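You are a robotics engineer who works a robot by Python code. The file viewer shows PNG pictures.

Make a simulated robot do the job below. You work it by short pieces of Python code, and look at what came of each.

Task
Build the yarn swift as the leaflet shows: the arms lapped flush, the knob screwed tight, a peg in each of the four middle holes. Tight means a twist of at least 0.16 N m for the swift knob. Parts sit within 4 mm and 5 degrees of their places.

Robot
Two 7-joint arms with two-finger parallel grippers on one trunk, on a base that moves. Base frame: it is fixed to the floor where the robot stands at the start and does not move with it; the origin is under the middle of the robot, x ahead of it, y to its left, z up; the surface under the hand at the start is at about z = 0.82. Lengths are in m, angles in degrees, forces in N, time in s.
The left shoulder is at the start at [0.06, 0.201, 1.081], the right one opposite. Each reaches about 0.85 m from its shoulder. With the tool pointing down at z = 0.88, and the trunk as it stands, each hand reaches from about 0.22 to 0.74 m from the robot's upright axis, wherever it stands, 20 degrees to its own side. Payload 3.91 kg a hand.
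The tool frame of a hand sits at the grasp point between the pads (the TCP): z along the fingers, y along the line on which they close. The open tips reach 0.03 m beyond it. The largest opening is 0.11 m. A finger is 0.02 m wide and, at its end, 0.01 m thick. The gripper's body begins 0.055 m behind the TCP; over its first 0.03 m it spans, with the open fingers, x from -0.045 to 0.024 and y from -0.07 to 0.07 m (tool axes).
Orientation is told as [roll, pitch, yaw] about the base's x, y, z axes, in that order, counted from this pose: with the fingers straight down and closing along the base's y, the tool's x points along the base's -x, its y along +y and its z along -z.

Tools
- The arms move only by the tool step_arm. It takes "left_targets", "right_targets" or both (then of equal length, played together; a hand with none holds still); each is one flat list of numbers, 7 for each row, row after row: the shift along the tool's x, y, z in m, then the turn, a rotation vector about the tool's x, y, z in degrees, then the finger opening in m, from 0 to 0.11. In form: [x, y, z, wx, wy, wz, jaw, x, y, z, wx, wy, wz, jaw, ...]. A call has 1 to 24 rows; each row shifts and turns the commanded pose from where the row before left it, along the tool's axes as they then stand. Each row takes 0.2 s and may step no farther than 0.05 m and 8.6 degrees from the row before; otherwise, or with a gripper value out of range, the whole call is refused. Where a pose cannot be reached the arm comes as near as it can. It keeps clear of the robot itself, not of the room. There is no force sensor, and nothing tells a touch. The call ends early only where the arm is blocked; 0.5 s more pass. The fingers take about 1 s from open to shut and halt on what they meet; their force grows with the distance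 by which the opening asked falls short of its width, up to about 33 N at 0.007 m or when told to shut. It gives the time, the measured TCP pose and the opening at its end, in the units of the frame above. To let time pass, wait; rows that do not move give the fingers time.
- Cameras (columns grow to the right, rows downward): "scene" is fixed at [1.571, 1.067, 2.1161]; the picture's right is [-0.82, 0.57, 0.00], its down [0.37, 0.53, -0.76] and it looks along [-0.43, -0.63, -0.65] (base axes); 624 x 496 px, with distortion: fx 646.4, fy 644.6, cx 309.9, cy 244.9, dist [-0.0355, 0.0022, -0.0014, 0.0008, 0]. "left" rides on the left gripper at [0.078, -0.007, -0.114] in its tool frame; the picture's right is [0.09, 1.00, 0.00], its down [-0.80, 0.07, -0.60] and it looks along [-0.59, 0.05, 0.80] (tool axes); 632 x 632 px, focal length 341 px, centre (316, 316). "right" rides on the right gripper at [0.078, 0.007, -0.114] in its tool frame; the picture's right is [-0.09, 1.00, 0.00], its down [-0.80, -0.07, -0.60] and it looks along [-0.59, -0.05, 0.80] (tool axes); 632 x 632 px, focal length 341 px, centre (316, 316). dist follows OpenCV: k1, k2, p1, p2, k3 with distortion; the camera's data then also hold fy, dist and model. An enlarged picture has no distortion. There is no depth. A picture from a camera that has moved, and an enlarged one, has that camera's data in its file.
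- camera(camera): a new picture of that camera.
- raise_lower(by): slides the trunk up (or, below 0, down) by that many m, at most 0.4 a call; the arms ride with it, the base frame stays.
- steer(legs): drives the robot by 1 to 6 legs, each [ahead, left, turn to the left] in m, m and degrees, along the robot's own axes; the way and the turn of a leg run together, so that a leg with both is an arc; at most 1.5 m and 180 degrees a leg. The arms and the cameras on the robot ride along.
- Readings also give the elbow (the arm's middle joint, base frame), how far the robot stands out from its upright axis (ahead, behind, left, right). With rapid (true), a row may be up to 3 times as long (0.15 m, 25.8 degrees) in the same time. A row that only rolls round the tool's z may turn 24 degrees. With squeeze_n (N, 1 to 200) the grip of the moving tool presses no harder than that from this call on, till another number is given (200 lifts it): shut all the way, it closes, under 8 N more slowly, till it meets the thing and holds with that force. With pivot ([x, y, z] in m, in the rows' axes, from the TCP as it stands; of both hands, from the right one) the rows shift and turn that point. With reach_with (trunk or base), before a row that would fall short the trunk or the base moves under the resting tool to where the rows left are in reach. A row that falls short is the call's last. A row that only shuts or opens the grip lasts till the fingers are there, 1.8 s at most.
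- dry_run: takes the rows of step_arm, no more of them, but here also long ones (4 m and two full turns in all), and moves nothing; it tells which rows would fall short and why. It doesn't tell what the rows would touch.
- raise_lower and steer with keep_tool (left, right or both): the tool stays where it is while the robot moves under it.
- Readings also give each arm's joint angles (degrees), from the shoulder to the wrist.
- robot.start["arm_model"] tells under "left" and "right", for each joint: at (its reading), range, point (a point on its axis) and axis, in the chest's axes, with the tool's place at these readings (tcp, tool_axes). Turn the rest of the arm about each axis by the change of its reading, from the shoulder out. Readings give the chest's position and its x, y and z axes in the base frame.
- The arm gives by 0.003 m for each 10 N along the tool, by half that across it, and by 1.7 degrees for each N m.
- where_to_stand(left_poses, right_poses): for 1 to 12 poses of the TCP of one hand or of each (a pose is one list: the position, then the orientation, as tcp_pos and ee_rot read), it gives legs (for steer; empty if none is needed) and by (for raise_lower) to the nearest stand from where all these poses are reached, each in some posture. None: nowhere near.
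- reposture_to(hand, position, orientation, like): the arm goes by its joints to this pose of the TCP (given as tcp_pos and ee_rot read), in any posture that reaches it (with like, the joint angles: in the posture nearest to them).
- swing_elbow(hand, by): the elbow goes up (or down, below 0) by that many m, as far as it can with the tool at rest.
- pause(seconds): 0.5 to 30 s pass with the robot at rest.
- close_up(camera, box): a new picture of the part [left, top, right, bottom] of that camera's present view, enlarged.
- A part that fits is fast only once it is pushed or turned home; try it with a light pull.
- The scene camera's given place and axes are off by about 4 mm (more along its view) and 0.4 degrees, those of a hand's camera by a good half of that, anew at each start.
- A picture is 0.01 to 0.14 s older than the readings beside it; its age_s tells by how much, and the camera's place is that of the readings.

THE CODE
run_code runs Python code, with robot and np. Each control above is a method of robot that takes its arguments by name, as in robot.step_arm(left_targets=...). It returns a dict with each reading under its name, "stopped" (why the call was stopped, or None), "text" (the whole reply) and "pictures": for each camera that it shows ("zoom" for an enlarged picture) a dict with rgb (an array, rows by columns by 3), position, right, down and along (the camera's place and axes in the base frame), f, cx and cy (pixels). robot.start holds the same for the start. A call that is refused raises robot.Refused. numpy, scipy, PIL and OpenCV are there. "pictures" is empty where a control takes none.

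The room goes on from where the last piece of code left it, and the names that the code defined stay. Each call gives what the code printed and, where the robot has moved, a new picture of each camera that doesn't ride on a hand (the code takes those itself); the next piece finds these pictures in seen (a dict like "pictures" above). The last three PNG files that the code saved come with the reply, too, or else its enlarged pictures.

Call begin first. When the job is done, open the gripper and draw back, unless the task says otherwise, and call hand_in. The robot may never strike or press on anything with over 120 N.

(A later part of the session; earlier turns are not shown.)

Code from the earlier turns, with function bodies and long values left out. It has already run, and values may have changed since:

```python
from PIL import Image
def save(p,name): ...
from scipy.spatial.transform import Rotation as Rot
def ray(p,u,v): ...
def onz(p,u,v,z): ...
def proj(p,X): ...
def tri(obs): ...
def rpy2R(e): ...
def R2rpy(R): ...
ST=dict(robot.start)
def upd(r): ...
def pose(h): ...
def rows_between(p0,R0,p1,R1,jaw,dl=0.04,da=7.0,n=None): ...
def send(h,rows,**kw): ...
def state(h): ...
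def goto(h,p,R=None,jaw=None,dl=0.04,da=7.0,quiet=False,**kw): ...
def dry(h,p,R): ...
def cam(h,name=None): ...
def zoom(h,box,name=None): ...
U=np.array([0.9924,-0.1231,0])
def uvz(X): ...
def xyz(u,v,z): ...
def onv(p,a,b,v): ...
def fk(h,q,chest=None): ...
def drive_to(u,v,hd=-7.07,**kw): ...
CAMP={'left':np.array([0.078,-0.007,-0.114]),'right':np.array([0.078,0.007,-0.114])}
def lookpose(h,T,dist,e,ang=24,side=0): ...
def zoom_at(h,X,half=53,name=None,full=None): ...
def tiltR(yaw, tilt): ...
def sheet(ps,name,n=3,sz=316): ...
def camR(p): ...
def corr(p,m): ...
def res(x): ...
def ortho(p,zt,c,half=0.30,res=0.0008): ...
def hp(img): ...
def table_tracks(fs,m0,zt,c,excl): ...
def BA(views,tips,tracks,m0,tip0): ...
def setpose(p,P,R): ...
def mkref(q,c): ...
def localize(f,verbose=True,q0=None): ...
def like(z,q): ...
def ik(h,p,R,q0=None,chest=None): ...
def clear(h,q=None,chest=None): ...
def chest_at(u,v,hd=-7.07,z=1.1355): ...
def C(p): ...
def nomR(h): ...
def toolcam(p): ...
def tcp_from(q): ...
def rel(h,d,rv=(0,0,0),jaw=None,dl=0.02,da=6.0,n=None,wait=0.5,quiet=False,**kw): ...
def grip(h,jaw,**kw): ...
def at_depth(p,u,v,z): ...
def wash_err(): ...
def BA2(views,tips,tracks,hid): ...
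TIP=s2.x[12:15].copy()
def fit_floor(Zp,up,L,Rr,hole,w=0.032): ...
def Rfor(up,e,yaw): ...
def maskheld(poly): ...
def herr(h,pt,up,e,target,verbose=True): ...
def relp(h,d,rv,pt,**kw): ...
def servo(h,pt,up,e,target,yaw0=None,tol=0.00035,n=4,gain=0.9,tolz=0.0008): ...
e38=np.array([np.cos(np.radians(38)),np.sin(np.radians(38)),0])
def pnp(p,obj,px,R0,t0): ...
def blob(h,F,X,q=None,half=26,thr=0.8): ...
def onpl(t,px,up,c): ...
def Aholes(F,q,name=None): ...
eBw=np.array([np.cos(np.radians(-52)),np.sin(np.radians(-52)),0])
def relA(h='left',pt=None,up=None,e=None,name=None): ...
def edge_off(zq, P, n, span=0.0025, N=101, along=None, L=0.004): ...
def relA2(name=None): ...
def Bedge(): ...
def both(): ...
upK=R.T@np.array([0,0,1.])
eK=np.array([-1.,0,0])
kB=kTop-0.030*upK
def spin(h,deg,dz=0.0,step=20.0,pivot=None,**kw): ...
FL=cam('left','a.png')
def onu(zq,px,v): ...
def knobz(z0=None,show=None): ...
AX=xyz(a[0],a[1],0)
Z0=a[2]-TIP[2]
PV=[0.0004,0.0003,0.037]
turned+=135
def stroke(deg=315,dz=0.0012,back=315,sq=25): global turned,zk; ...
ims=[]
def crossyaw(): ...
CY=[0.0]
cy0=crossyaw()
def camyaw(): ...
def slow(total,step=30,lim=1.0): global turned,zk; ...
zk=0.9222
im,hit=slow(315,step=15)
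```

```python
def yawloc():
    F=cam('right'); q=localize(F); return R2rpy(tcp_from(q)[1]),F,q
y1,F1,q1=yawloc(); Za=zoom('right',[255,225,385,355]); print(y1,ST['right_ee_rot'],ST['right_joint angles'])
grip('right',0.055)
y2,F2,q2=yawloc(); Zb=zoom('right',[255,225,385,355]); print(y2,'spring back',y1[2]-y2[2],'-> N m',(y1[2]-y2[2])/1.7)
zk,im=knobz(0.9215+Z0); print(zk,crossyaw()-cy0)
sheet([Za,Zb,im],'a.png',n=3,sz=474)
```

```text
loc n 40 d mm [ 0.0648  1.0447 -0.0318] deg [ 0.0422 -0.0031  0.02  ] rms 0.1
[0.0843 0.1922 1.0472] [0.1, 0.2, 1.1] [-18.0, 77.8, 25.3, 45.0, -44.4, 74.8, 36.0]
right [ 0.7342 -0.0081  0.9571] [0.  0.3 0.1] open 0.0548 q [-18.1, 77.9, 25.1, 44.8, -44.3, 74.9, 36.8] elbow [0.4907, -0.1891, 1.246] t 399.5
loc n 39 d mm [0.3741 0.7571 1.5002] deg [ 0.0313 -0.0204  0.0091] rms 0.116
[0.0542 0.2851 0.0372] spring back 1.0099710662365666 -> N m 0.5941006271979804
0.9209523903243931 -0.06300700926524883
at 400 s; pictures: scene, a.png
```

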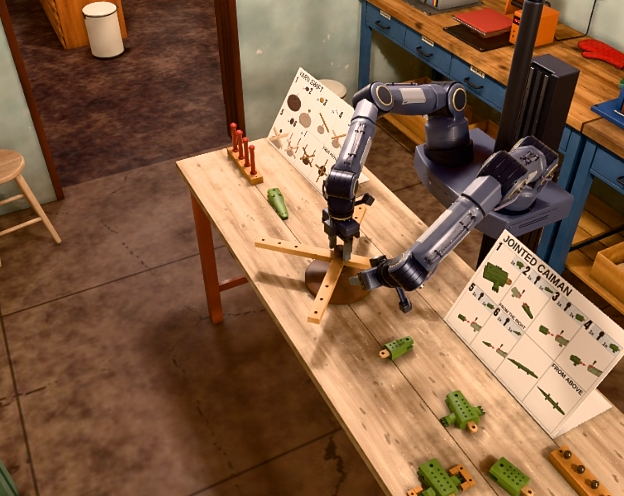

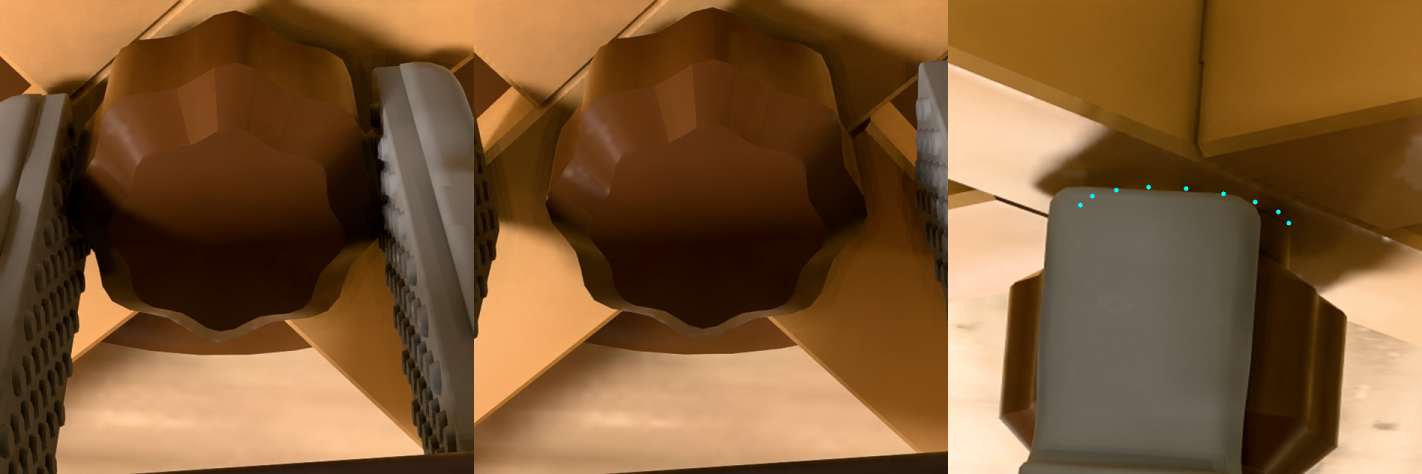

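```python
rel('right',[0,0,0.10],dl=0.02,wait=0)
zk,im=knobz(0.9215+Z0); Image.fromarray(im).save('c.png'); print(zk)
goto('right',xyz(0.62,-0.18,1.22),tiltR(-7,-20),jaw=0.045)
rel('left',[0,0.02,0.12],dl=0.03,wait=0)
goto('left',xyz(0.55,0.22,1.24),tiltR(-30,0),jaw=0.06)
r=drive_to(0.12,-0.30,-7.07); state('right'); state('left')
PG=[xyz(0.729+0.003*i,-0.675+0.0575*i,0.85) for i in range(4)]
p,R=lookpose('right',xyz(0.735,-0.58,0.89),0.27,tiltR(-7,-15),26,0); qq,e=ik('right',p,R); print(uvz(p),uvz(p+R@CAMP['right']),qq.round(0),e,clear('right',qq))
t=dry('right',p,R); print(t)
if t.startswith('every') and clear('right',qq).min()>0.12:
    goto('right',p+xyz(0.01,0,0.16),R,dl=0.03); goto('right',p+xyz(0.01,0,0.03),R,dl=0.02); upd(robot.pause(seconds=0.5)); print(clear('right'))
    FP1=cam('right','a.png'); ZP1=zoom_at('right',PG[3]+[0,0,0.04],half=100,name='b.png',full=FP1)
```

```text
right [ 0.7331 -0.0071  1.0565] [0.1 0.2 0.3] open 0.0548 q [-20.9, 71.4, 28.5, 40.3, -43.4, 86.0, 35.2] elbow [0.4762, -0.1905, 1.2854] t 401.1
0.9198523903243933
right [ 0.5931 -0.256   1.2233] [  0.  -20.   -7.1] open 0.0452 q [8.6, 12.7, 31.1, 94.2, -35.0, 65.8, 29.5] elbow [0.2275, -0.3506, 1.454] t 403.4
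left [0.7593 0.1778 1.1049] [ -0.4 -47.8 -96.6] open 0.0697 q [18.5, 48.3, 1.5, 52.5, 25.4, 88.1, -109.9] elbow [0.4751, 0.2985, 1.3289] t 404.9
left [0.5752 0.1505 1.2384] [  0.   -0.6 -30.2] open 0.0595 q [-24.7, 9.1, -12.7, 89.9, -17.6, 85.1, -8.9] elbow [0.2801, 0.2643, 1.468] t 407.8
robot [ 0.1193 -0.303   0.    ] -7.2
right [ 0.5356 -0.5567  1.2232] [ -0.1 -20.1  -7.1] open 0.0452 q [8.5, 12.9, 31.1, 93.9, -35.1, 66.0, 29.6] elbow [0.1718, -0.654, 1.4494] t 410.2
left [ 0.519  -0.149   1.2377] [  0.1  -0.6 -30.4] open 0.0595 q [-24.7, 9.1, -12.7, 89.8, -17.6, 85.1, -9.0] elbow [0.2237, -0.035, 1.4689] t 410.2
[ 0.6627 -0.5871  1.0038] [ 0.5579 -0.5802  1.0938] [ 22.  36.  21.  94. -46.  42.  23.] 0.0012735923120295242 [0.231 0.201 0.208]
every row is in reach
right [ 0.5972 -0.6641  1.1629] [  0.3 -14.8  -7.1] open 0.0452 q [17.8, 25.8, 25.3, 80.0, -34.2, 65.4, 12.7] elbow [0.234, -0.6846, 1.4159] t 412.3
right [ 0.5942 -0.6656  1.0344] [  0.1 -15.1  -7.1] open 0.0452 q [20.7, 33.9, 20.6, 91.4, -42.2, 46.2, 19.3] elbow [0.2709, -0.6979, 1.3849] t 414.2
[0.235 0.224 0.223]
at 415 s; pictures: scene, c.png, a.png, b.png
```

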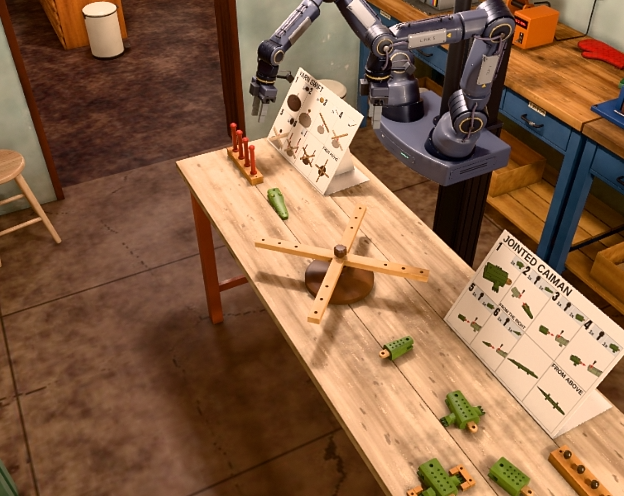

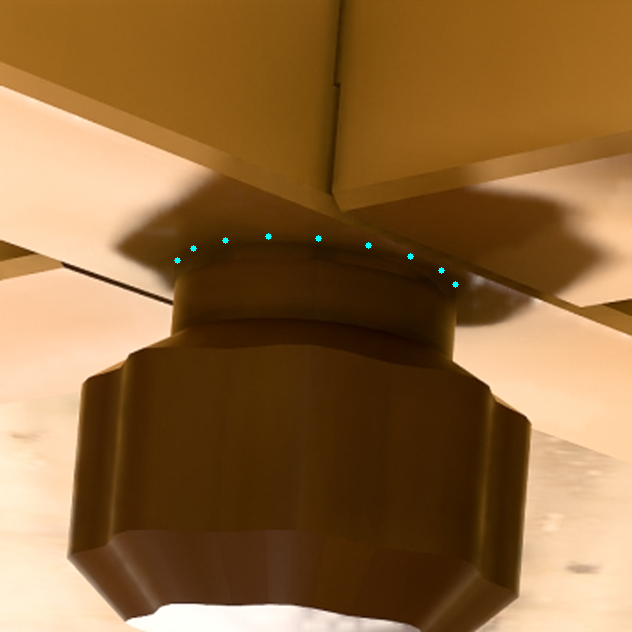

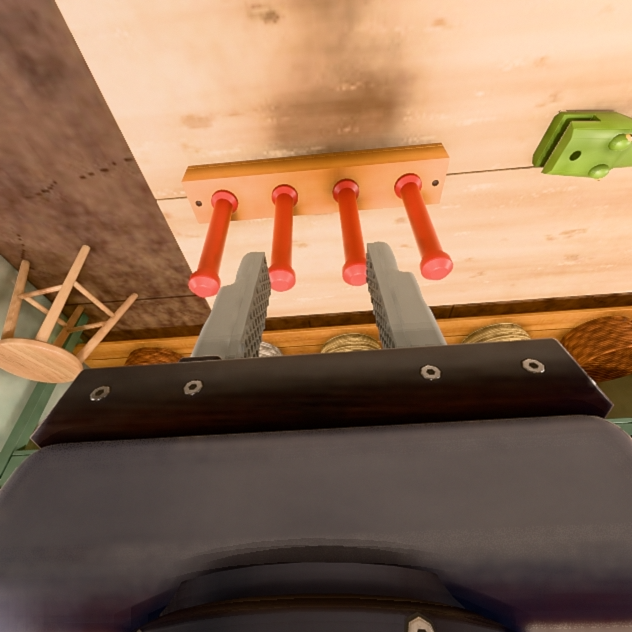

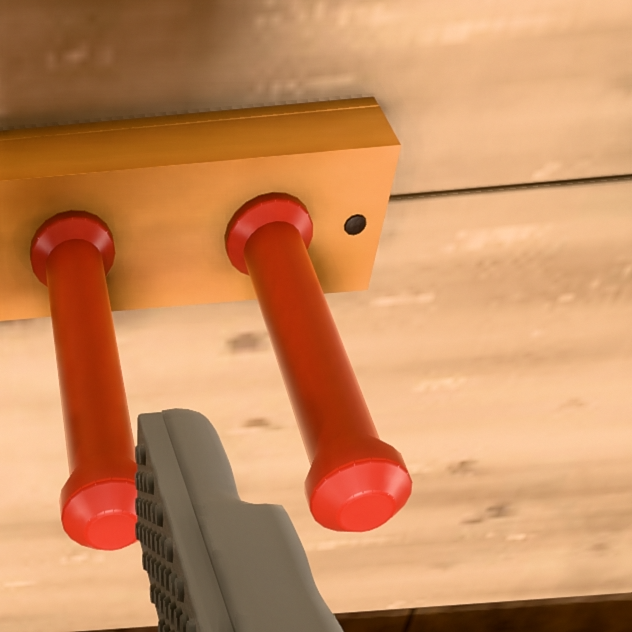

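```python
RP=tiltR(-7,-40)
P=xyz(0.725,-0.545,1.02); qq,e=ik('right',P,RP); print(qq.round(0),e,clear('right',qq),uvz(P+RP@CAMP['right']))
qq2,e=ik('right',xyz(0.738,-0.50,0.915),RP,qq); print(qq2.round(0),e,clear('right',qq2))
qq2,e=ik('right',xyz(0.73,-0.675,0.915),RP,qq); print(qq2.round(0),e,clear('right',qq2))
goto('right',P+[0,0,0.02],RP,dl=0.015,da=4,jaw=0.045); upd(robot.pause(seconds=0.5)); print(clear('right'))
FP2=cam('right','a.png'); ZP2=zoom_at('right',PG[3]+[0,0,0.045],half=100,name='b.png',full=FP2)
```

```text
[ 19.  38.  21. 100. -94.  23.  69.] 0.015074862250039263 [0.226 0.181 0.192] [ 0.592  -0.5382  1.0572]
[  22.   57.   27.   96. -123.   32.   93.] 0.0053998886849932985 [0.167 0.134 0.183]
[  37.   50.   20.   90. -108.   10.   67.] 0.004093896300564704 [0.196 0.114 0.169]
right [ 0.6528 -0.6289  1.0389] [ -0.2 -39.9  -6.7] open 0.0452 q [1.4, 34.3, -1.7, 99.6, -72.3, 13.2, 56.7] elbow [0.2917, -0.6452, 1.4046] t 416.6
[0.234 0.197 0.202]
at 417 s; pictures: scene, a.png, b.png
```

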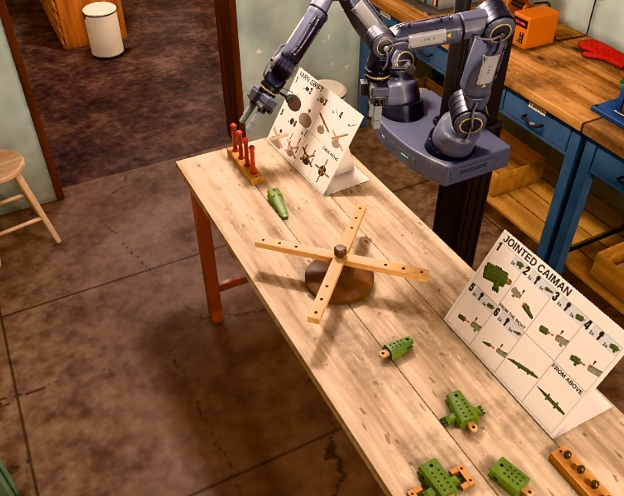

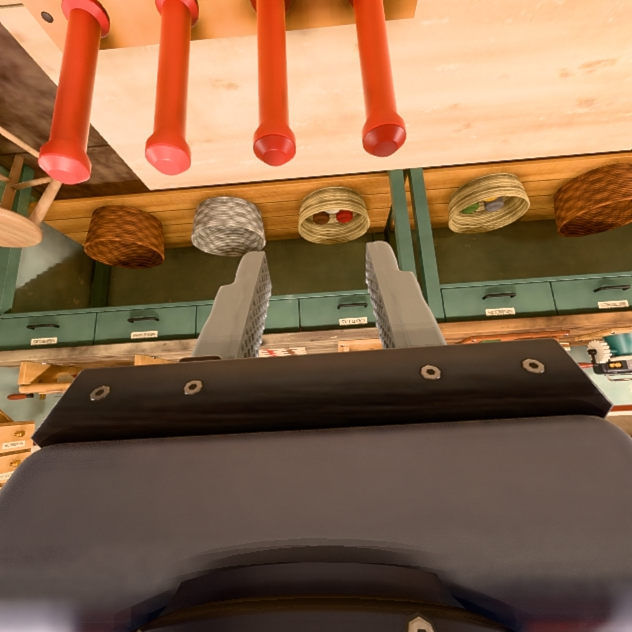

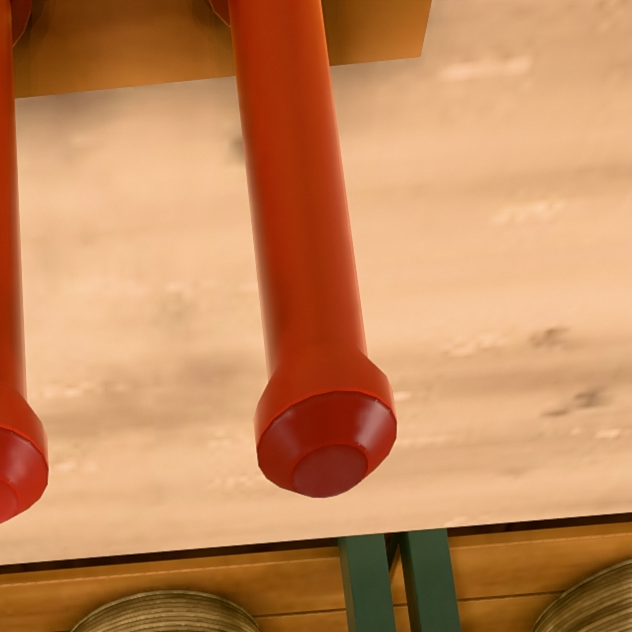

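```python
p1,p2=C(ZP1),C(ZP2)
top4,r=tri([(p1,364,512),(p2,330,471)]); print(uvz(top4),r)
f1,f2=C(FP1),C(FP2)
TOPS=[]
for a_,b_ in [((203.5,290.5),(65,178)),((282,284.5),(168.5,168.5)),((356,279),(275,158)),((438,273),(385,148.5))]:
    X,r=tri([(f1,*a_),(f2,*b_)]); TOPS.append(X); print(uvz(X),r)
def width(p,pa,pb,X):
    d=(X-p['position'])@p['along']; return np.linalg.norm(np.array(pa)-pb)/p['f']*d
def zon(p,px,X):
    zs=np.linspace(0.80,1.0,2001); e=[np.linalg.norm(proj(p,[X[0],X[1],z])-px) for z in zs]; return round(zs[np.argmin(e)],4),round(min(e),1)
print('head w',width(p2,(255,440),(396,425),top4-[0,0,0.008]),'z',zon(p2,(326,433),top4),'shaft',width(p2,(266,362),(366,352),top4-[0,0,0.02]),zon(p2,(316,357),top4))
print('collar',zon(p1,(269,234),top4),width(p1,(225,240),(313,228),np.r_[top4[:2],0.85]))
print('rack', [tri([(p1,368,290),(p2,421,56)])])
for u0 in (0.119,0.07):
  for t_ in (25,30,35):
    ch=chest_at(u0,-0.30,-7.2,1.145)
    print(u0,t_,[(lambda q:(q[0].round(0)[4:6].tolist(),clear('right',q[0],ch).tolist()))(ik('right',np.r_[X[:2],0.905],tiltR(-7,-t_),[10,45,5,90,-30,25,20],ch)) for X in (TOPS[0],TOPS[3])])
```

```text
[ 0.7416 -0.5066  0.9588] [0.0003, 0.0003]
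[ 0.7362 -0.6694  0.9629] [0.0006, 0.0006]
[ 0.7334 -0.6139  0.9654] [0.0004, 0.0004]
[ 0.7427 -0.5629  0.9569] [0.0006, 0.0006]
[ 0.7396 -0.5073  0.9599] [0.0004, 0.0004]
head w 0.022788654275617767 z (np.float64(0.952), np.float64(1.3)) shaft 0.01641810817686759 (np.float64(0.9372), np.float64(0.5))
collar (np.float64(0.8478), np.float64(2.3)) 0.0249815696768846
rack [(array([ 0.7001, -0.5639,  0.8455]), [0.0002, 0.0002])]
0.119 25 [([-35.0, 22.0], [0.187, 0.155, 0.221]), ([-36.0, 16.0], [0.187, 0.181, 0.229])]
0.119 30 [([-38.0, 14.0], [0.19, 0.147, 0.205]), ([-31.0, 6.0], [0.19, 0.172, 0.213])]
0.119 35 [([-40.0, 6.0], [0.192, 0.138, 0.19]), ([-108.0, 25.0], [0.175, 0.148, 0.198])]
0.07 25 [([-33.0, 30.0], [0.183, 0.133, 0.221]), ([-36.0, 25.0], [0.189, 0.158, 0.229])]
0.07 30 [([-35.0, 22.0], [0.189, 0.126, 0.205]), ([-36.0, 16.0], [0.196, 0.152, 0.213])]
0.07 35 [([-38.0, 14.0], [0.194, 0.118, 0.19]), ([-31.0, 6.0], [0.199, 0.144, 0.198])]
at 417 s; pictures: none, as the robot has not moved
```

```python
RP=tiltR(-7,-27)
def pegpose(X,zc=0.903): return np.array([X[0],X[1],zc])-0.008*RP[:,2]
G=pegpose(top4)
goto('right',G+[0,0,0.11],RP,dl=0.015,da=4,jaw=0.045); print(clear('right'))
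goto('right',G+[0,0,0.045],RP,dl=0.012); upd(robot.pause(seconds=0.5)); print(clear('right'))
F=cam('right','a.png'); Z=zoom('right',[230,40,400,210],'b.png'); print(proj(C(Z),np.r_[top4[:2],0.8478]),proj(C(F),top4))
zoom('scene',[200,70,330,200],'c.png')
```

```text
right [ 0.6712 -0.5941  1.0198] [  0.  -27.1  -7.1] open 0.0452 q [6.2, 42.3, 12.6, 87.7, -54.1, 33.5, 37.9] elbow [0.323, -0.6558, 1.3739] t 418.3
[0.218 0.224 0.251]
right [ 0.6684 -0.5936  0.9555] [  0.  -27.2  -7.1] open 0.0452 q [5.4, 48.6, 7.2, 89.1, -61.6, 25.2, 45.9] elbow [0.3513, -0.6493, 1.3477] t 419.9
[0.202 0.192 0.226]
[302.0048 358.0111] [321.2729 313.5954]
at 420 s; pictures: scene, a.png, b.png, c.png
```

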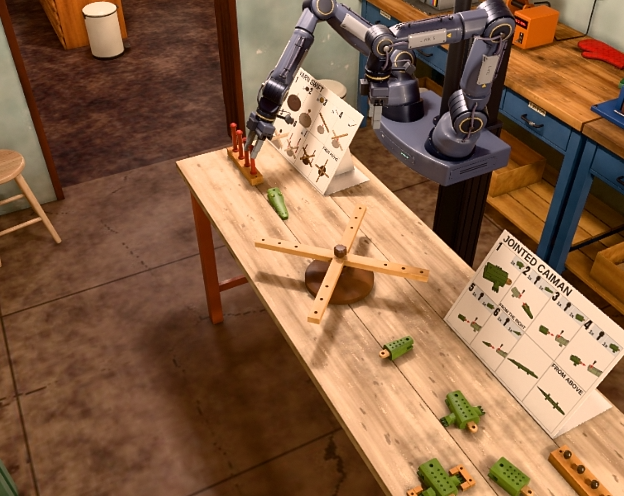

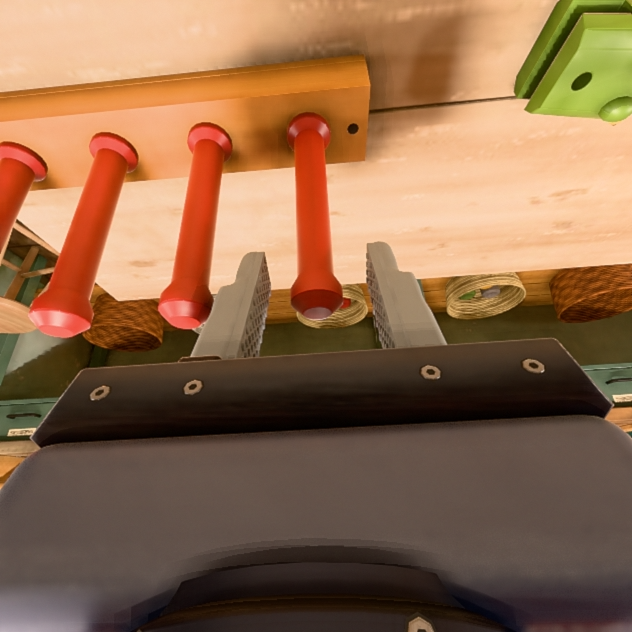

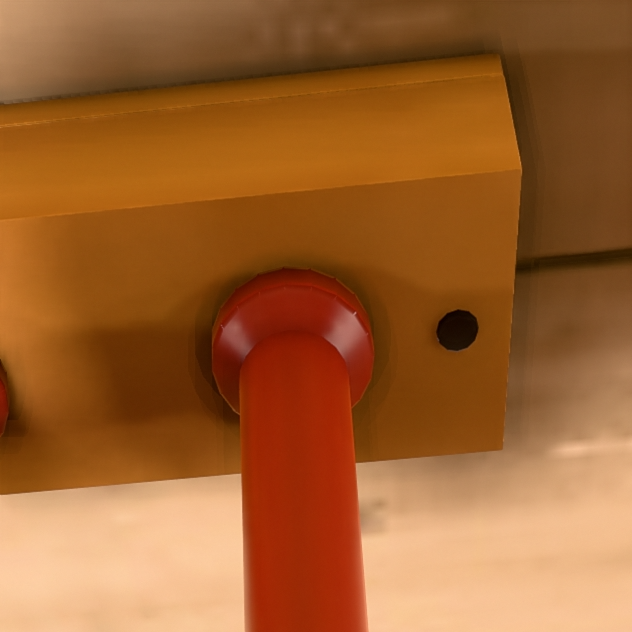

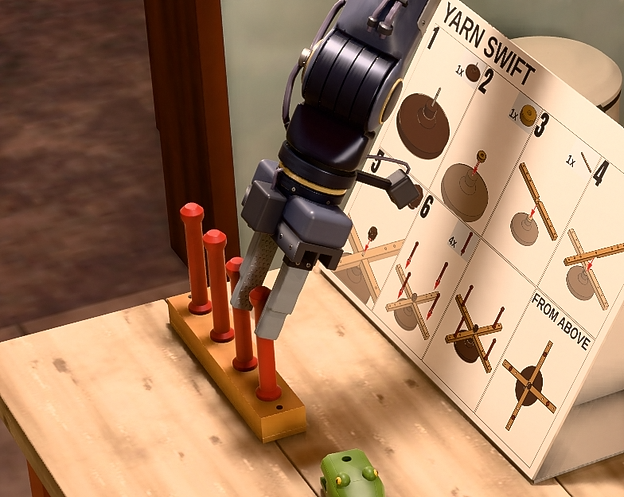

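```python
cb=onz(C(Z),293,352,0.8478); T,R=tcp_from(C(F)); print(uvz(cb),uvz(T),R2rpy(R))
d=pegpose(cb)-T; print(uvz(d)); rel('right',d,dl=0.012); print(clear('right'))
F=cam('right'); Zg0=zoom('right',[250,140,380,270],'a.png')
grip('right',0.0,squeeze_n=30)
Fg=cam('right'); Zg=zoom('right',[250,140,380,270],'b.png')
rel('right',[0,0,0.035],dl=0.004)
Fh=cam('right'); Zh=zoom('right',[250,120,380,250],'c.png')
```

```text
[ 0.7405 -0.5079  0.8478] [ 0.7367 -0.5078  0.956 ] [  0.0094 -27.2239  -7.0487]
[ 0.0002 -0.     -0.0459]
right [ 0.6681 -0.5906  0.9103] [  0.  -27.2  -7.1] open 0.0452 q [3.2, 53.9, 1.1, 88.6, -65.9, 18.9, 52.2] elbow [0.3732, -0.6381, 1.3282] t 422.2
[0.188 0.174 0.218]
right [ 0.6677 -0.5937  0.9102] [ -0.1 -27.1  -7.1] open 0.0144 q [3.3, 54.0, 1.2, 88.4, -65.7, 19.1, 51.9] elbow [0.3737, -0.6399, 1.3252] t 423.6
right [ 0.6687 -0.5932  0.9452] [  0.  -27.1  -7.1] open 0.0144 q [4.6, 49.7, 5.4, 89.1, -61.7, 23.6, 46.7] elbow [0.3543, -0.6467, 1.3436] t 426.3
at 426 s; pictures: scene, a.png, b.png, c.png
```

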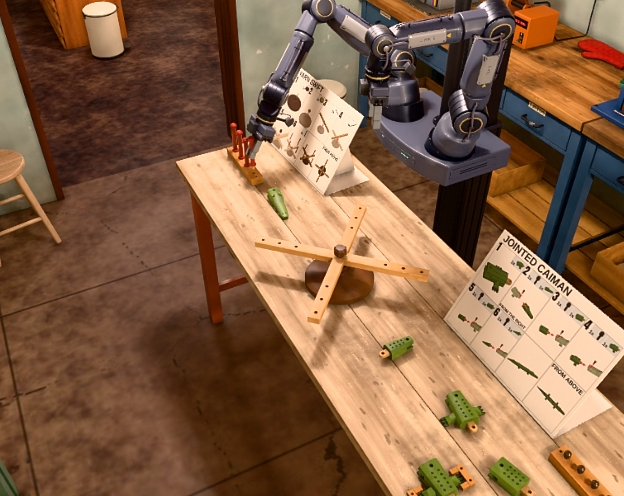

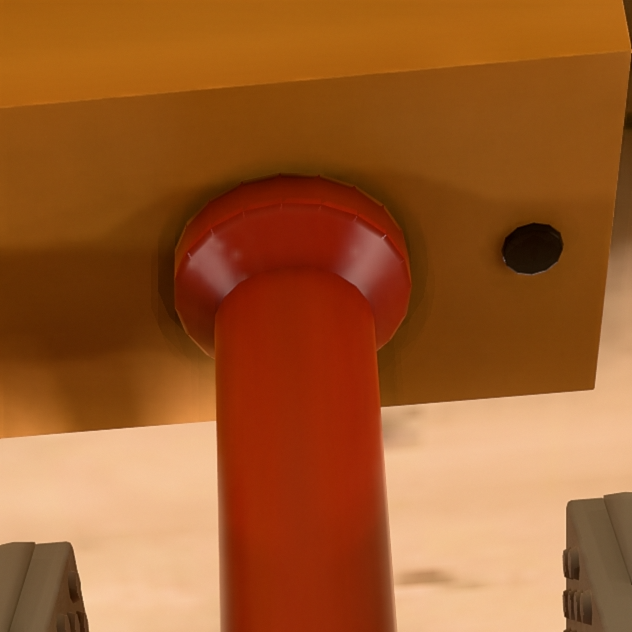

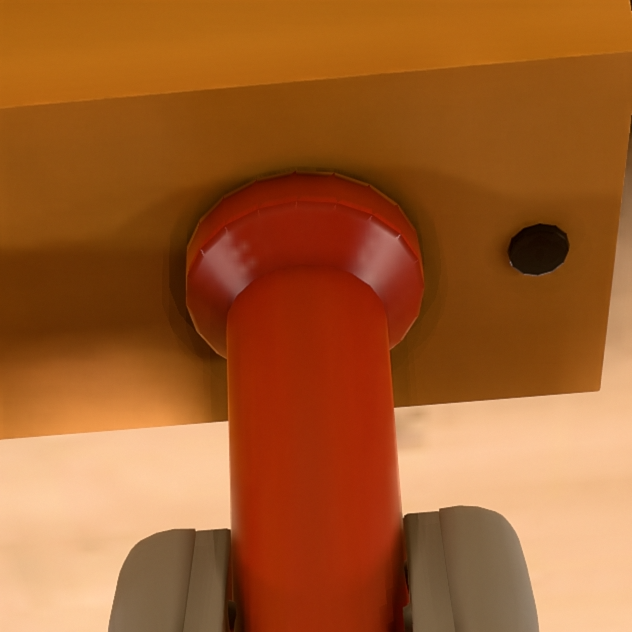

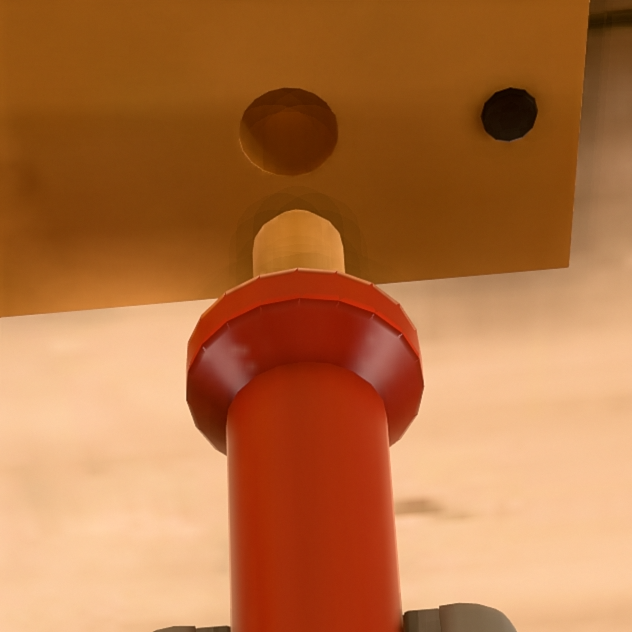

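```python
Tg,Rg=tcp_from(C(Fg)); upP=Rg.T@np.array([0,0,1.]); print(Tg,upP)
rel('right',xyz(-0.02,0.02,0.27),dl=0.02,wait=0)
r=drive_to(0.07,0.0,-7.07); state('right')
def holepos(k,r=0.18): 
    a=np.radians(38+180+90*k); return np.array([TIP[0]+r*np.cos(a),TIP[1]+r*np.sin(a),0.9205])
H=[holepos(k) for k in range(4)]; print([uvz(h).round(3).tolist() for h in H])
qq,e=ik('right',pegpose(H[0],0.9205+0.058+0.03),RP); print(qq.round(0),e,clear('right',qq))
p,R=lookpose('left',H[0],0.32,tiltR(-97,-42),30,0); qq,e=ik('left',p,R,[20,50,0,70,20,70,-110]); print(uvz(p),uvz(p+R@CAMP['left']),qq.round(0),e,clear('left',qq))
```

```text
[ 0.6683 -0.5942  0.9107] [-0.4559 -0.0009 -0.89  ]
right [ 0.6534 -0.5719  1.2139] [  0.  -27.1  -7.1] open 0.0144 q [2.2, 28.3, 23.2, 76.3, -41.8, 60.6, 27.1] elbow [0.2572, -0.6481, 1.4203] t 429.7
robot [0.0713 0.0023 0.    ] -7.2
right [ 0.6409 -0.2653  1.2148] [  0.  -27.1  -7.1] open 0.0144 q [2.1, 28.3, 23.2, 76.3, -41.8, 60.6, 27.1] elbow [0.2502, -0.3393, 1.4228] t 432.1
[[0.601, -0.044, 0.92], [0.856, -0.043, 0.92], [0.855, 0.211, 0.92], [0.601, 0.211, 0.92]]
[-15.  43.  12. 102. -71.  38.  76.] 0.007469468868494572 [0.273 0.273 0.296]
[0.6079 0.1265 0.9869] [0.6007 0.2608 1.0194] [  11.   48.    6.   85.   23.   52. -111.] 0.0015476306672484621 [0.23  0.189 0.23 ]
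at 432 s; pictures: scene
```

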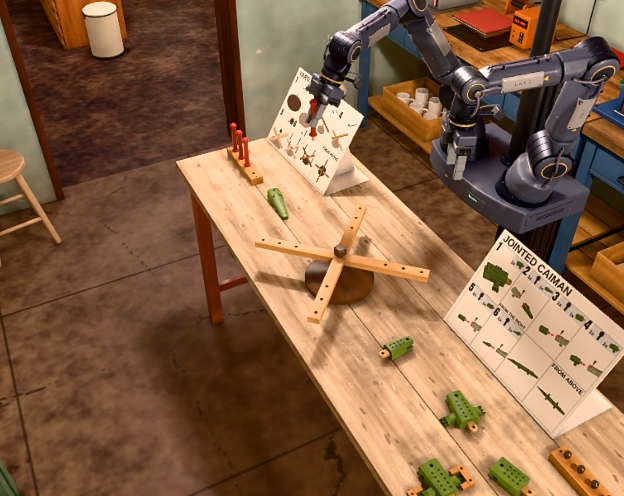

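```python
goto('right',pegpose(H[0],1.14),RP,dl=0.025); goto('right',pegpose(H[0],0.9205+0.058+0.033),RP,dl=0.015)
t=dry('left',p+[0,0,0.12],R); print(t)
goto('left',p+[0,0.01,0.12],R,dl=0.03); goto('left',p,R,dl=0.02); upd(robot.pause(seconds=0.5))
FL=cam('left','a.png'); ZL=zoom_at('left',H[0]+[0,0,0.022],half=40,name='b.png',full=FL)
FR=cam('right'); ZR=zoom('right',[260,110,366,216],'c.png')
```

```text
right [ 0.5882 -0.1173  1.1447] [  0.  -27.1  -7.2] open 0.0144 q [-15.8, 31.3, 19.1, 94.0, -52.4, 53.2, 57.7] elbow [0.2651, -0.2875, 1.434] t 434.0
right [ 0.5878 -0.1166  1.0198] [ -0.1 -27.   -6.6] open 0.0144 q [-16.4, 42.1, 10.4, 102.3, -68.5, 36.9, 74.8] elbow [0.3156, -0.2675, 1.401] t 436.3
every row is in reach
left [0.6198 0.0621 1.1073] [ -0.3 -42.1 -96.7] open 0.0595 q [6.6, 35.5, 4.4, 81.5, 21.5, 65.5, -101.9] elbow [0.367, 0.2765, 1.3914] t 439.2
left [0.6182 0.0512 0.9847] [  0.4 -42.1 -97.4] open 0.0595 q [10.4, 47.5, 4.7, 85.7, 23.6, 51.9, -112.8] elbow [0.4131, 0.2742, 1.345] t 440.9
at 441 s; pictures: scene, a.png, b.png, c.png
```

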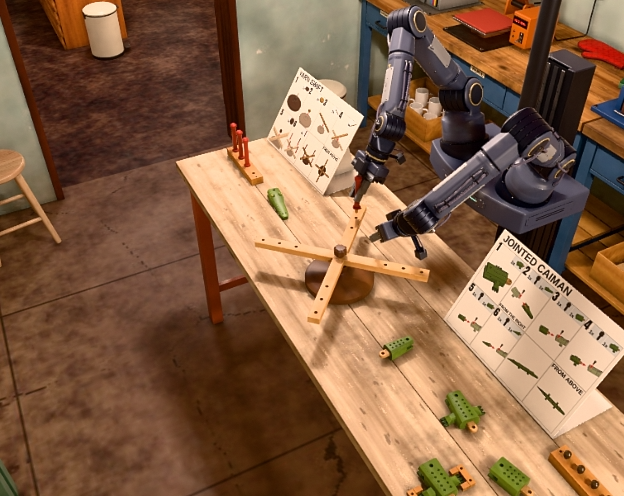

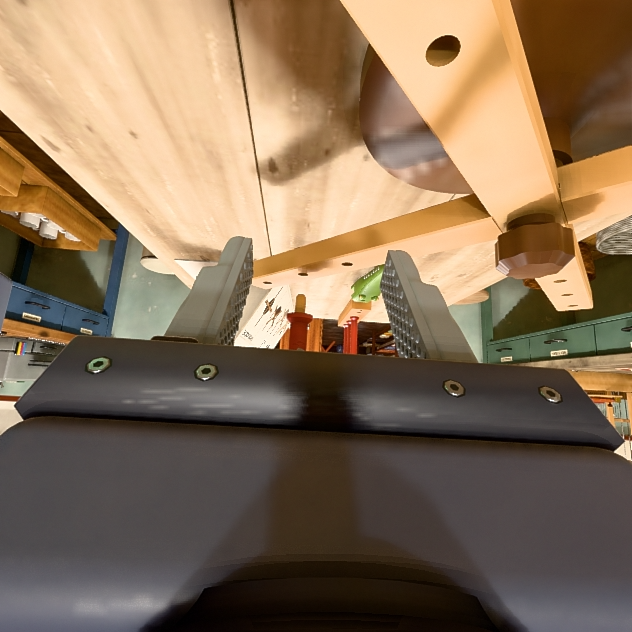

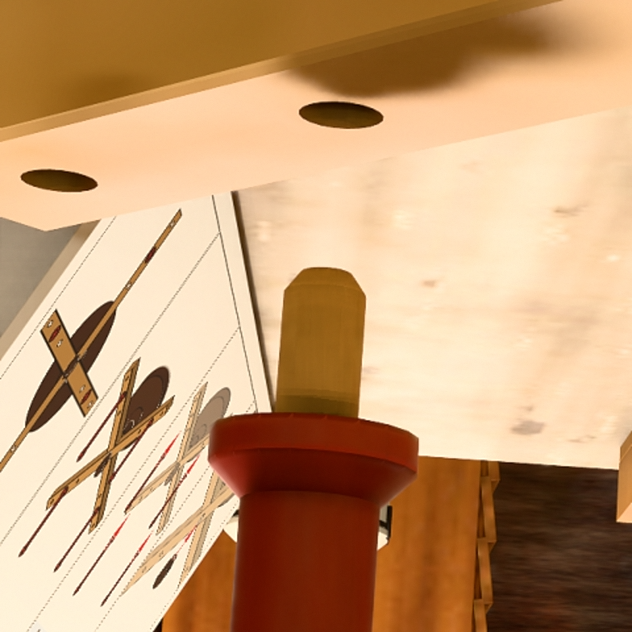

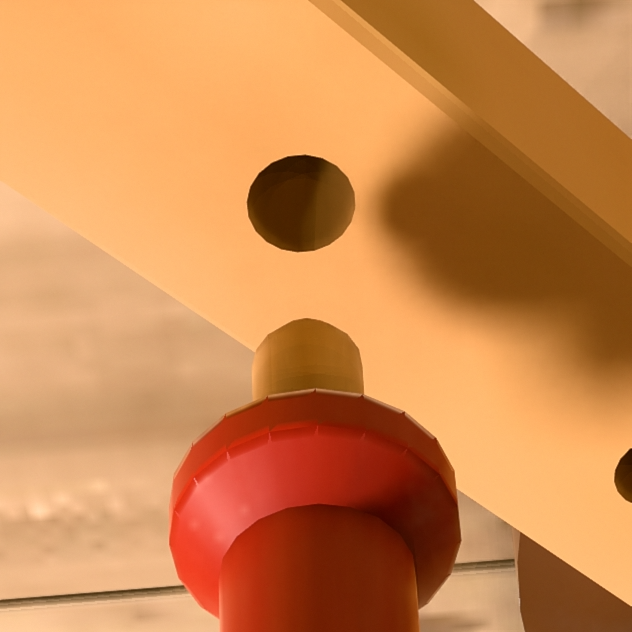

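```python
def lat(zq,hpx,ppx,Hn):
    Hh=onz(zq,*hpx,Hn[2]); n=Hh-zq['position']; n[2]=0; n/=np.linalg.norm(n); s=np.array([-n[1],n[0],0])
    o,d=ray(zq,*ppx); X=o+d*((Hh-o)@n)/(d@n); return s,(X-Hh)@s,X[2]-Hh[2],Hh
sl,ol,zl,Hl=lat(C(ZL),(341,115),(325.5,277),H[0]); s2_,ol2,zl2,_=lat(C(ZL),(341,115),(314,442),H[0]); sr,or_,zr,Hr=lat(C(ZR),(301,203.5),(307.5,365),H[0])
off=np.linalg.solve([sl[:2],sr[:2]],[ol,or_]); print('off',uvz(np.r_[off,0])*1000,'tip height',zl,'collar',zl2,'lean',np.degrees((ol2-ol)/(zl2-zl)),Hl,Hr,H[0])
# pin tip in the tool frame from the right camera's pose
T,Rr=tcp_from(C(FR)); pinT=Rr.T@(Hr+np.r_[off,zl]-T); print(pinT,Rr@upP)
tilt=np.degrees(np.cross(Rr@upP,[0,0,1.]))
relp('right',np.r_[-off,-(zl-0.003)],tilt,pinT,dl=0.004)
ZL=zoom('left',[268,250,338,320],'a.png'); FR=cam('right'); ZR=zoom('right',[260,110,366,216],'b.png')
```

```text
off [-0.5668 -0.148   0.    ] tip height 0.019736529135846337 collar 0.039307376454584264 lean -0.21805665099342939 [ 0.5914 -0.1186  0.9205] [ 0.5916 -0.1179  0.9205] [ 0.5912 -0.1172  0.9205]
[0.0339 0.0004 0.0738] [ 0.0024 -0.0002  1.    ]
at 443 s; pictures: scene, a.png, b.png
```

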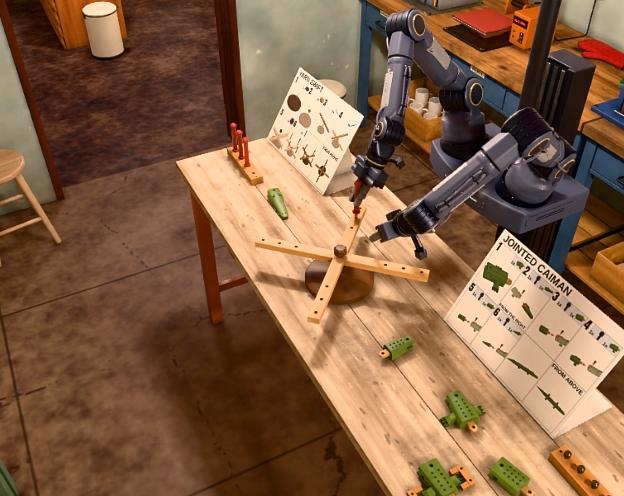

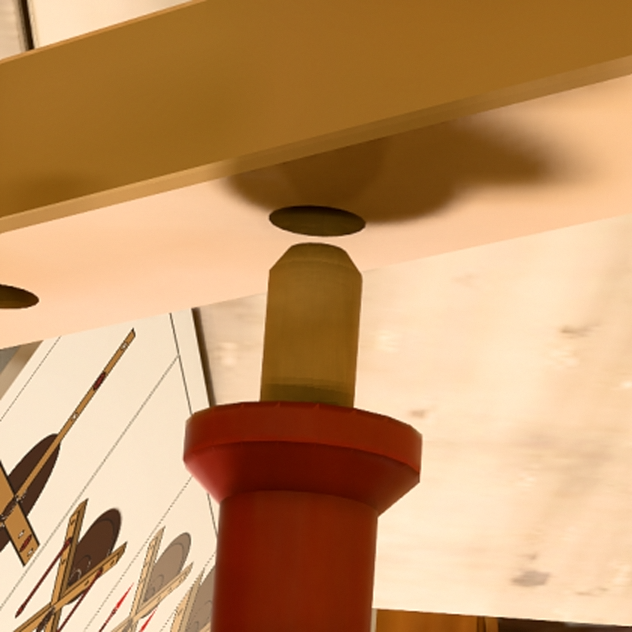

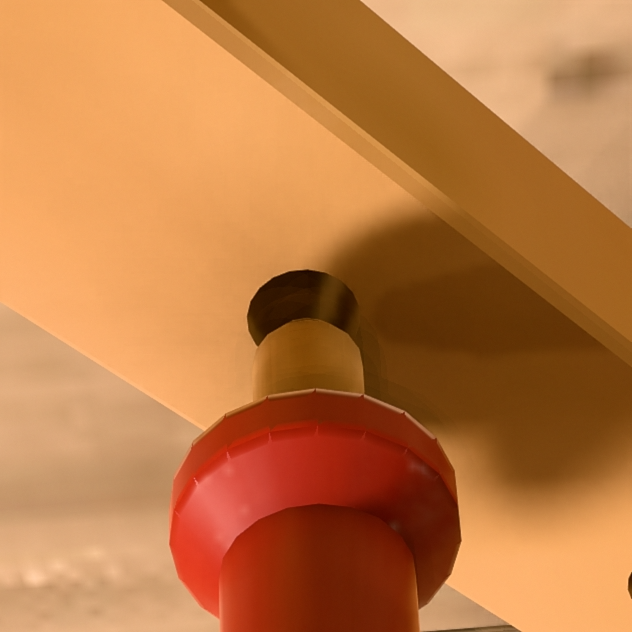

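```python
ims=[]
for i in range(3):
    rel('right',[0,-0.0001*(i==0),-0.005],dl=0.00125); ims.append(zoom('left',[268,240,338,310]))
sheet(ims,'a.png',n=3,sz=474)
```

```text
right [ 0.5886 -0.1169  0.999 ] [  0.1 -27.   -6.7] open 0.0144 q [-17.2, 44.4, 8.2, 102.9, -71.8, 34.4, 78.6] elbow [0.3246, -0.2597, 1.3951] t 445.1
right [ 0.5886 -0.1171  0.993 ] [ -0.1 -27.   -6.6] open 0.0144 q [-17.4, 45.0, 7.6, 103.0, -72.7, 33.6, 79.7] elbow [0.3284, -0.2593, 1.3959] t 446.8
right [ 0.5869 -0.1175  0.9885] [  0.  -27.2  -6.7] open 0.0144 q [-17.7, 45.4, 6.9, 103.4, -73.9, 32.8, 81.2] elbow [0.3321, -0.2555, 1.3925] t 449.2
at 449 s; pictures: scene, a.png
```

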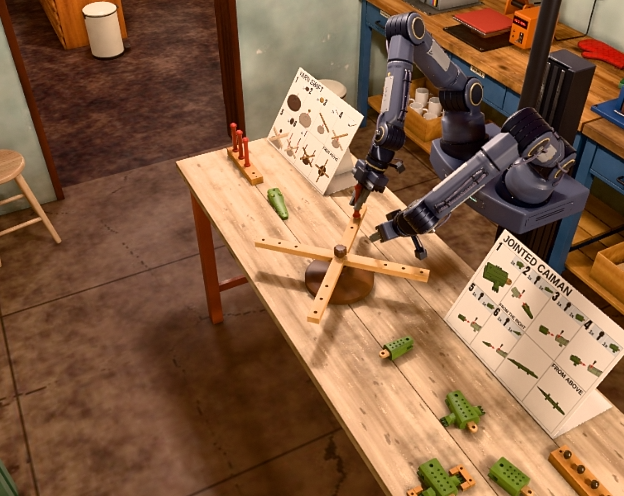

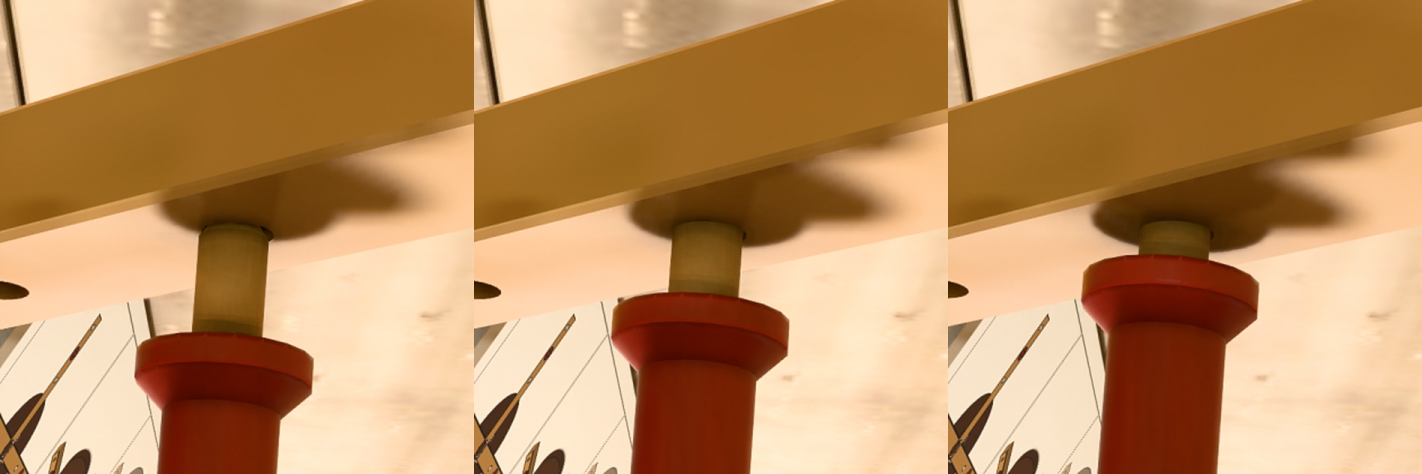

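```python
ims=[]
for i in range(3):
    rel('right',[0,0,-0.0025],dl=0.00125); ims.append(zoom('left',[268,240,338,310]))
sheet(ims,'a.png',n=3,sz=474)
```

```text
right [ 0.5878 -0.1184  0.9867] [  0.1 -27.2  -6.7] open 0.0144 q [-17.8, 45.7, 6.4, 103.7, -74.7, 32.2, 82.1] elbow [0.3332, -0.256, 1.3964] t 450.3
right [ 0.5872 -0.117   0.9826] [  0.2 -27.1  -6.7] open 0.0144 q [-17.9, 46.2, 6.3, 103.4, -74.8, 32.2, 82.2] elbow [0.3348, -0.2553, 1.392] t 451.6
right [ 0.5871 -0.1167  0.9814] [  0.  -27.1  -6.6] open 0.0144 q [-18.0, 46.5, 6.1, 103.4, -75.2, 32.0, 82.6] elbow [0.3333, -0.2566, 1.3887] t 452.8
at 453 s; pictures: scene, a.png
```

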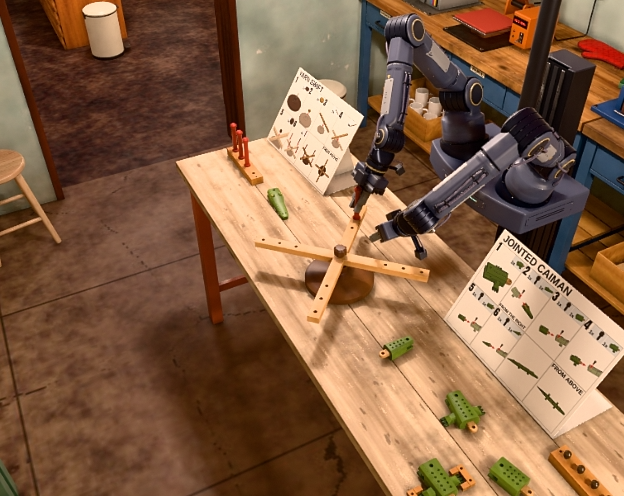

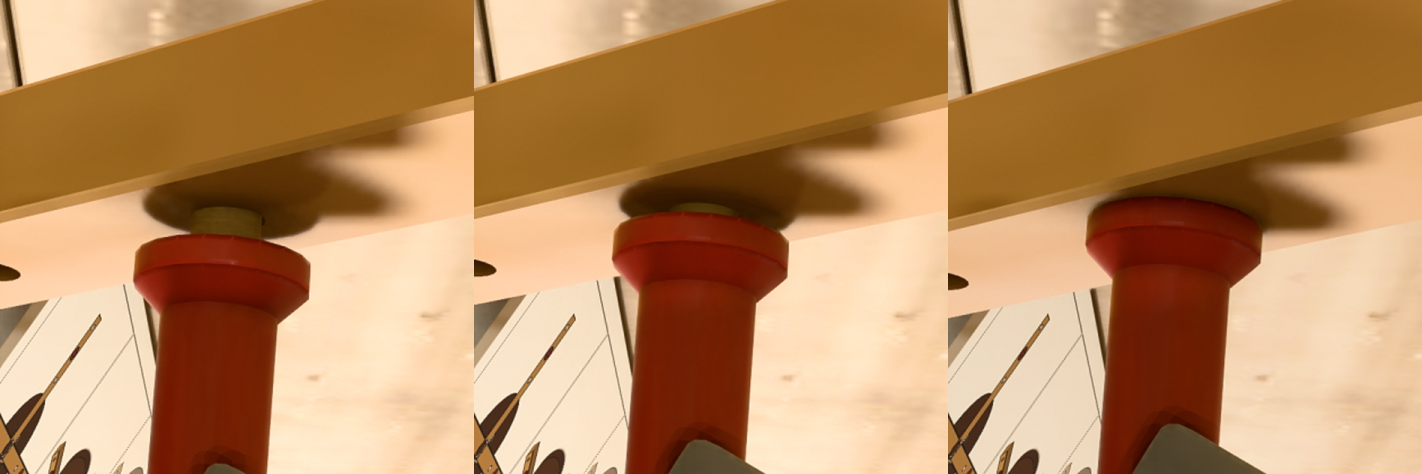

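```python
ims=[zoom('left',[275,245,331,301])]
rel('right',[0,0,-0.003],dl=0.001); ims.append(zoom('left',[275,245,331,301]))
rel('right',[0,0,0.004],dl=0.001); ims.append(zoom('left',[275,245,331,301]))
sheet(ims,'a.png',n=3,sz=500)
```

```text
right [ 0.5874 -0.1186  0.9789] [  0.2 -27.2  -6.7] open 0.0144 q [-18.0, 46.7, 5.6, 103.6, -76.0, 31.3, 83.4] elbow [0.3322, -0.2529, 1.3885] t 454.2
right [ 0.5879 -0.1166  0.9817] [  0.1 -27.1  -6.7] open 0.0144 q [-17.9, 46.3, 6.1, 103.4, -74.9, 32.0, 82.3] elbow [0.3331, -0.2555, 1.3913] t 455.9
at 456 s; pictures: scene, a.png
```

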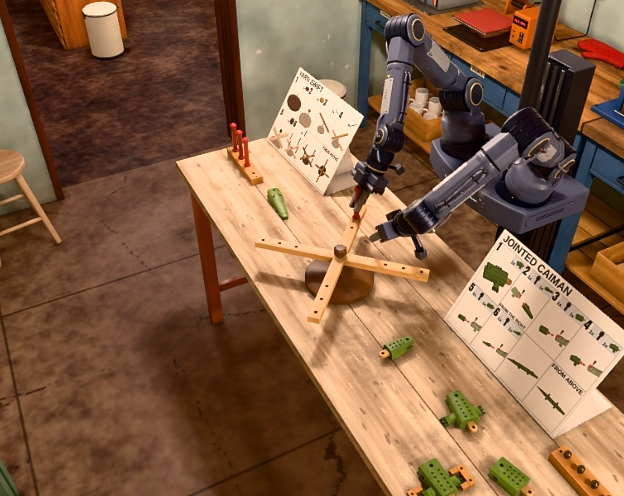

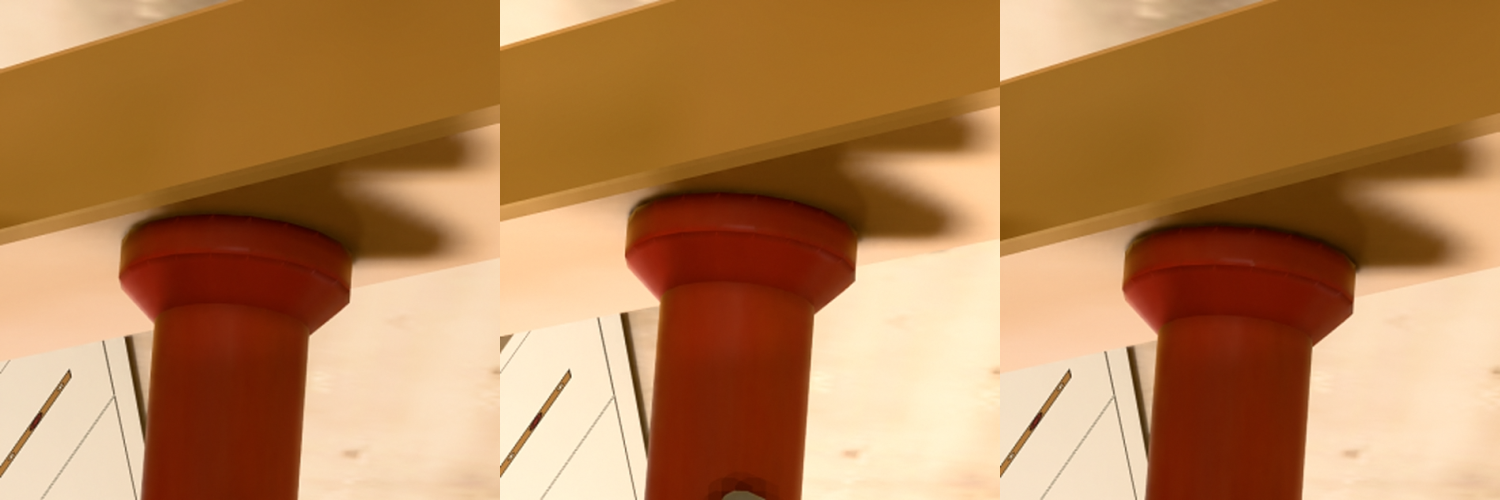

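```python
grip('right',0.045)
rel('right',xyz(-0.01,0,0.12),dl=0.015)
zoom('left',[275,245,331,301],'a.png'); cam('left','b.png'); cam('right','c.png')
```

```text
right [ 0.5861 -0.1187  0.9825] [  0.  -26.9  -6.6] open 0.0446 q [-17.9, 46.2, 6.1, 103.5, -74.8, 32.0, 82.2] elbow [0.3312, -0.2552, 1.3903] t 457.2
right [ 0.5773 -0.1157  1.1021] [  0.  -27.   -6.8] open 0.0446 q [-16.2, 32.8, 16.5, 100.1, -56.8, 46.9, 63.5] elbow [0.2714, -0.2881, 1.4295] t 459.9
at 460 s; pictures: scene, a.png, b.png, c.png
```

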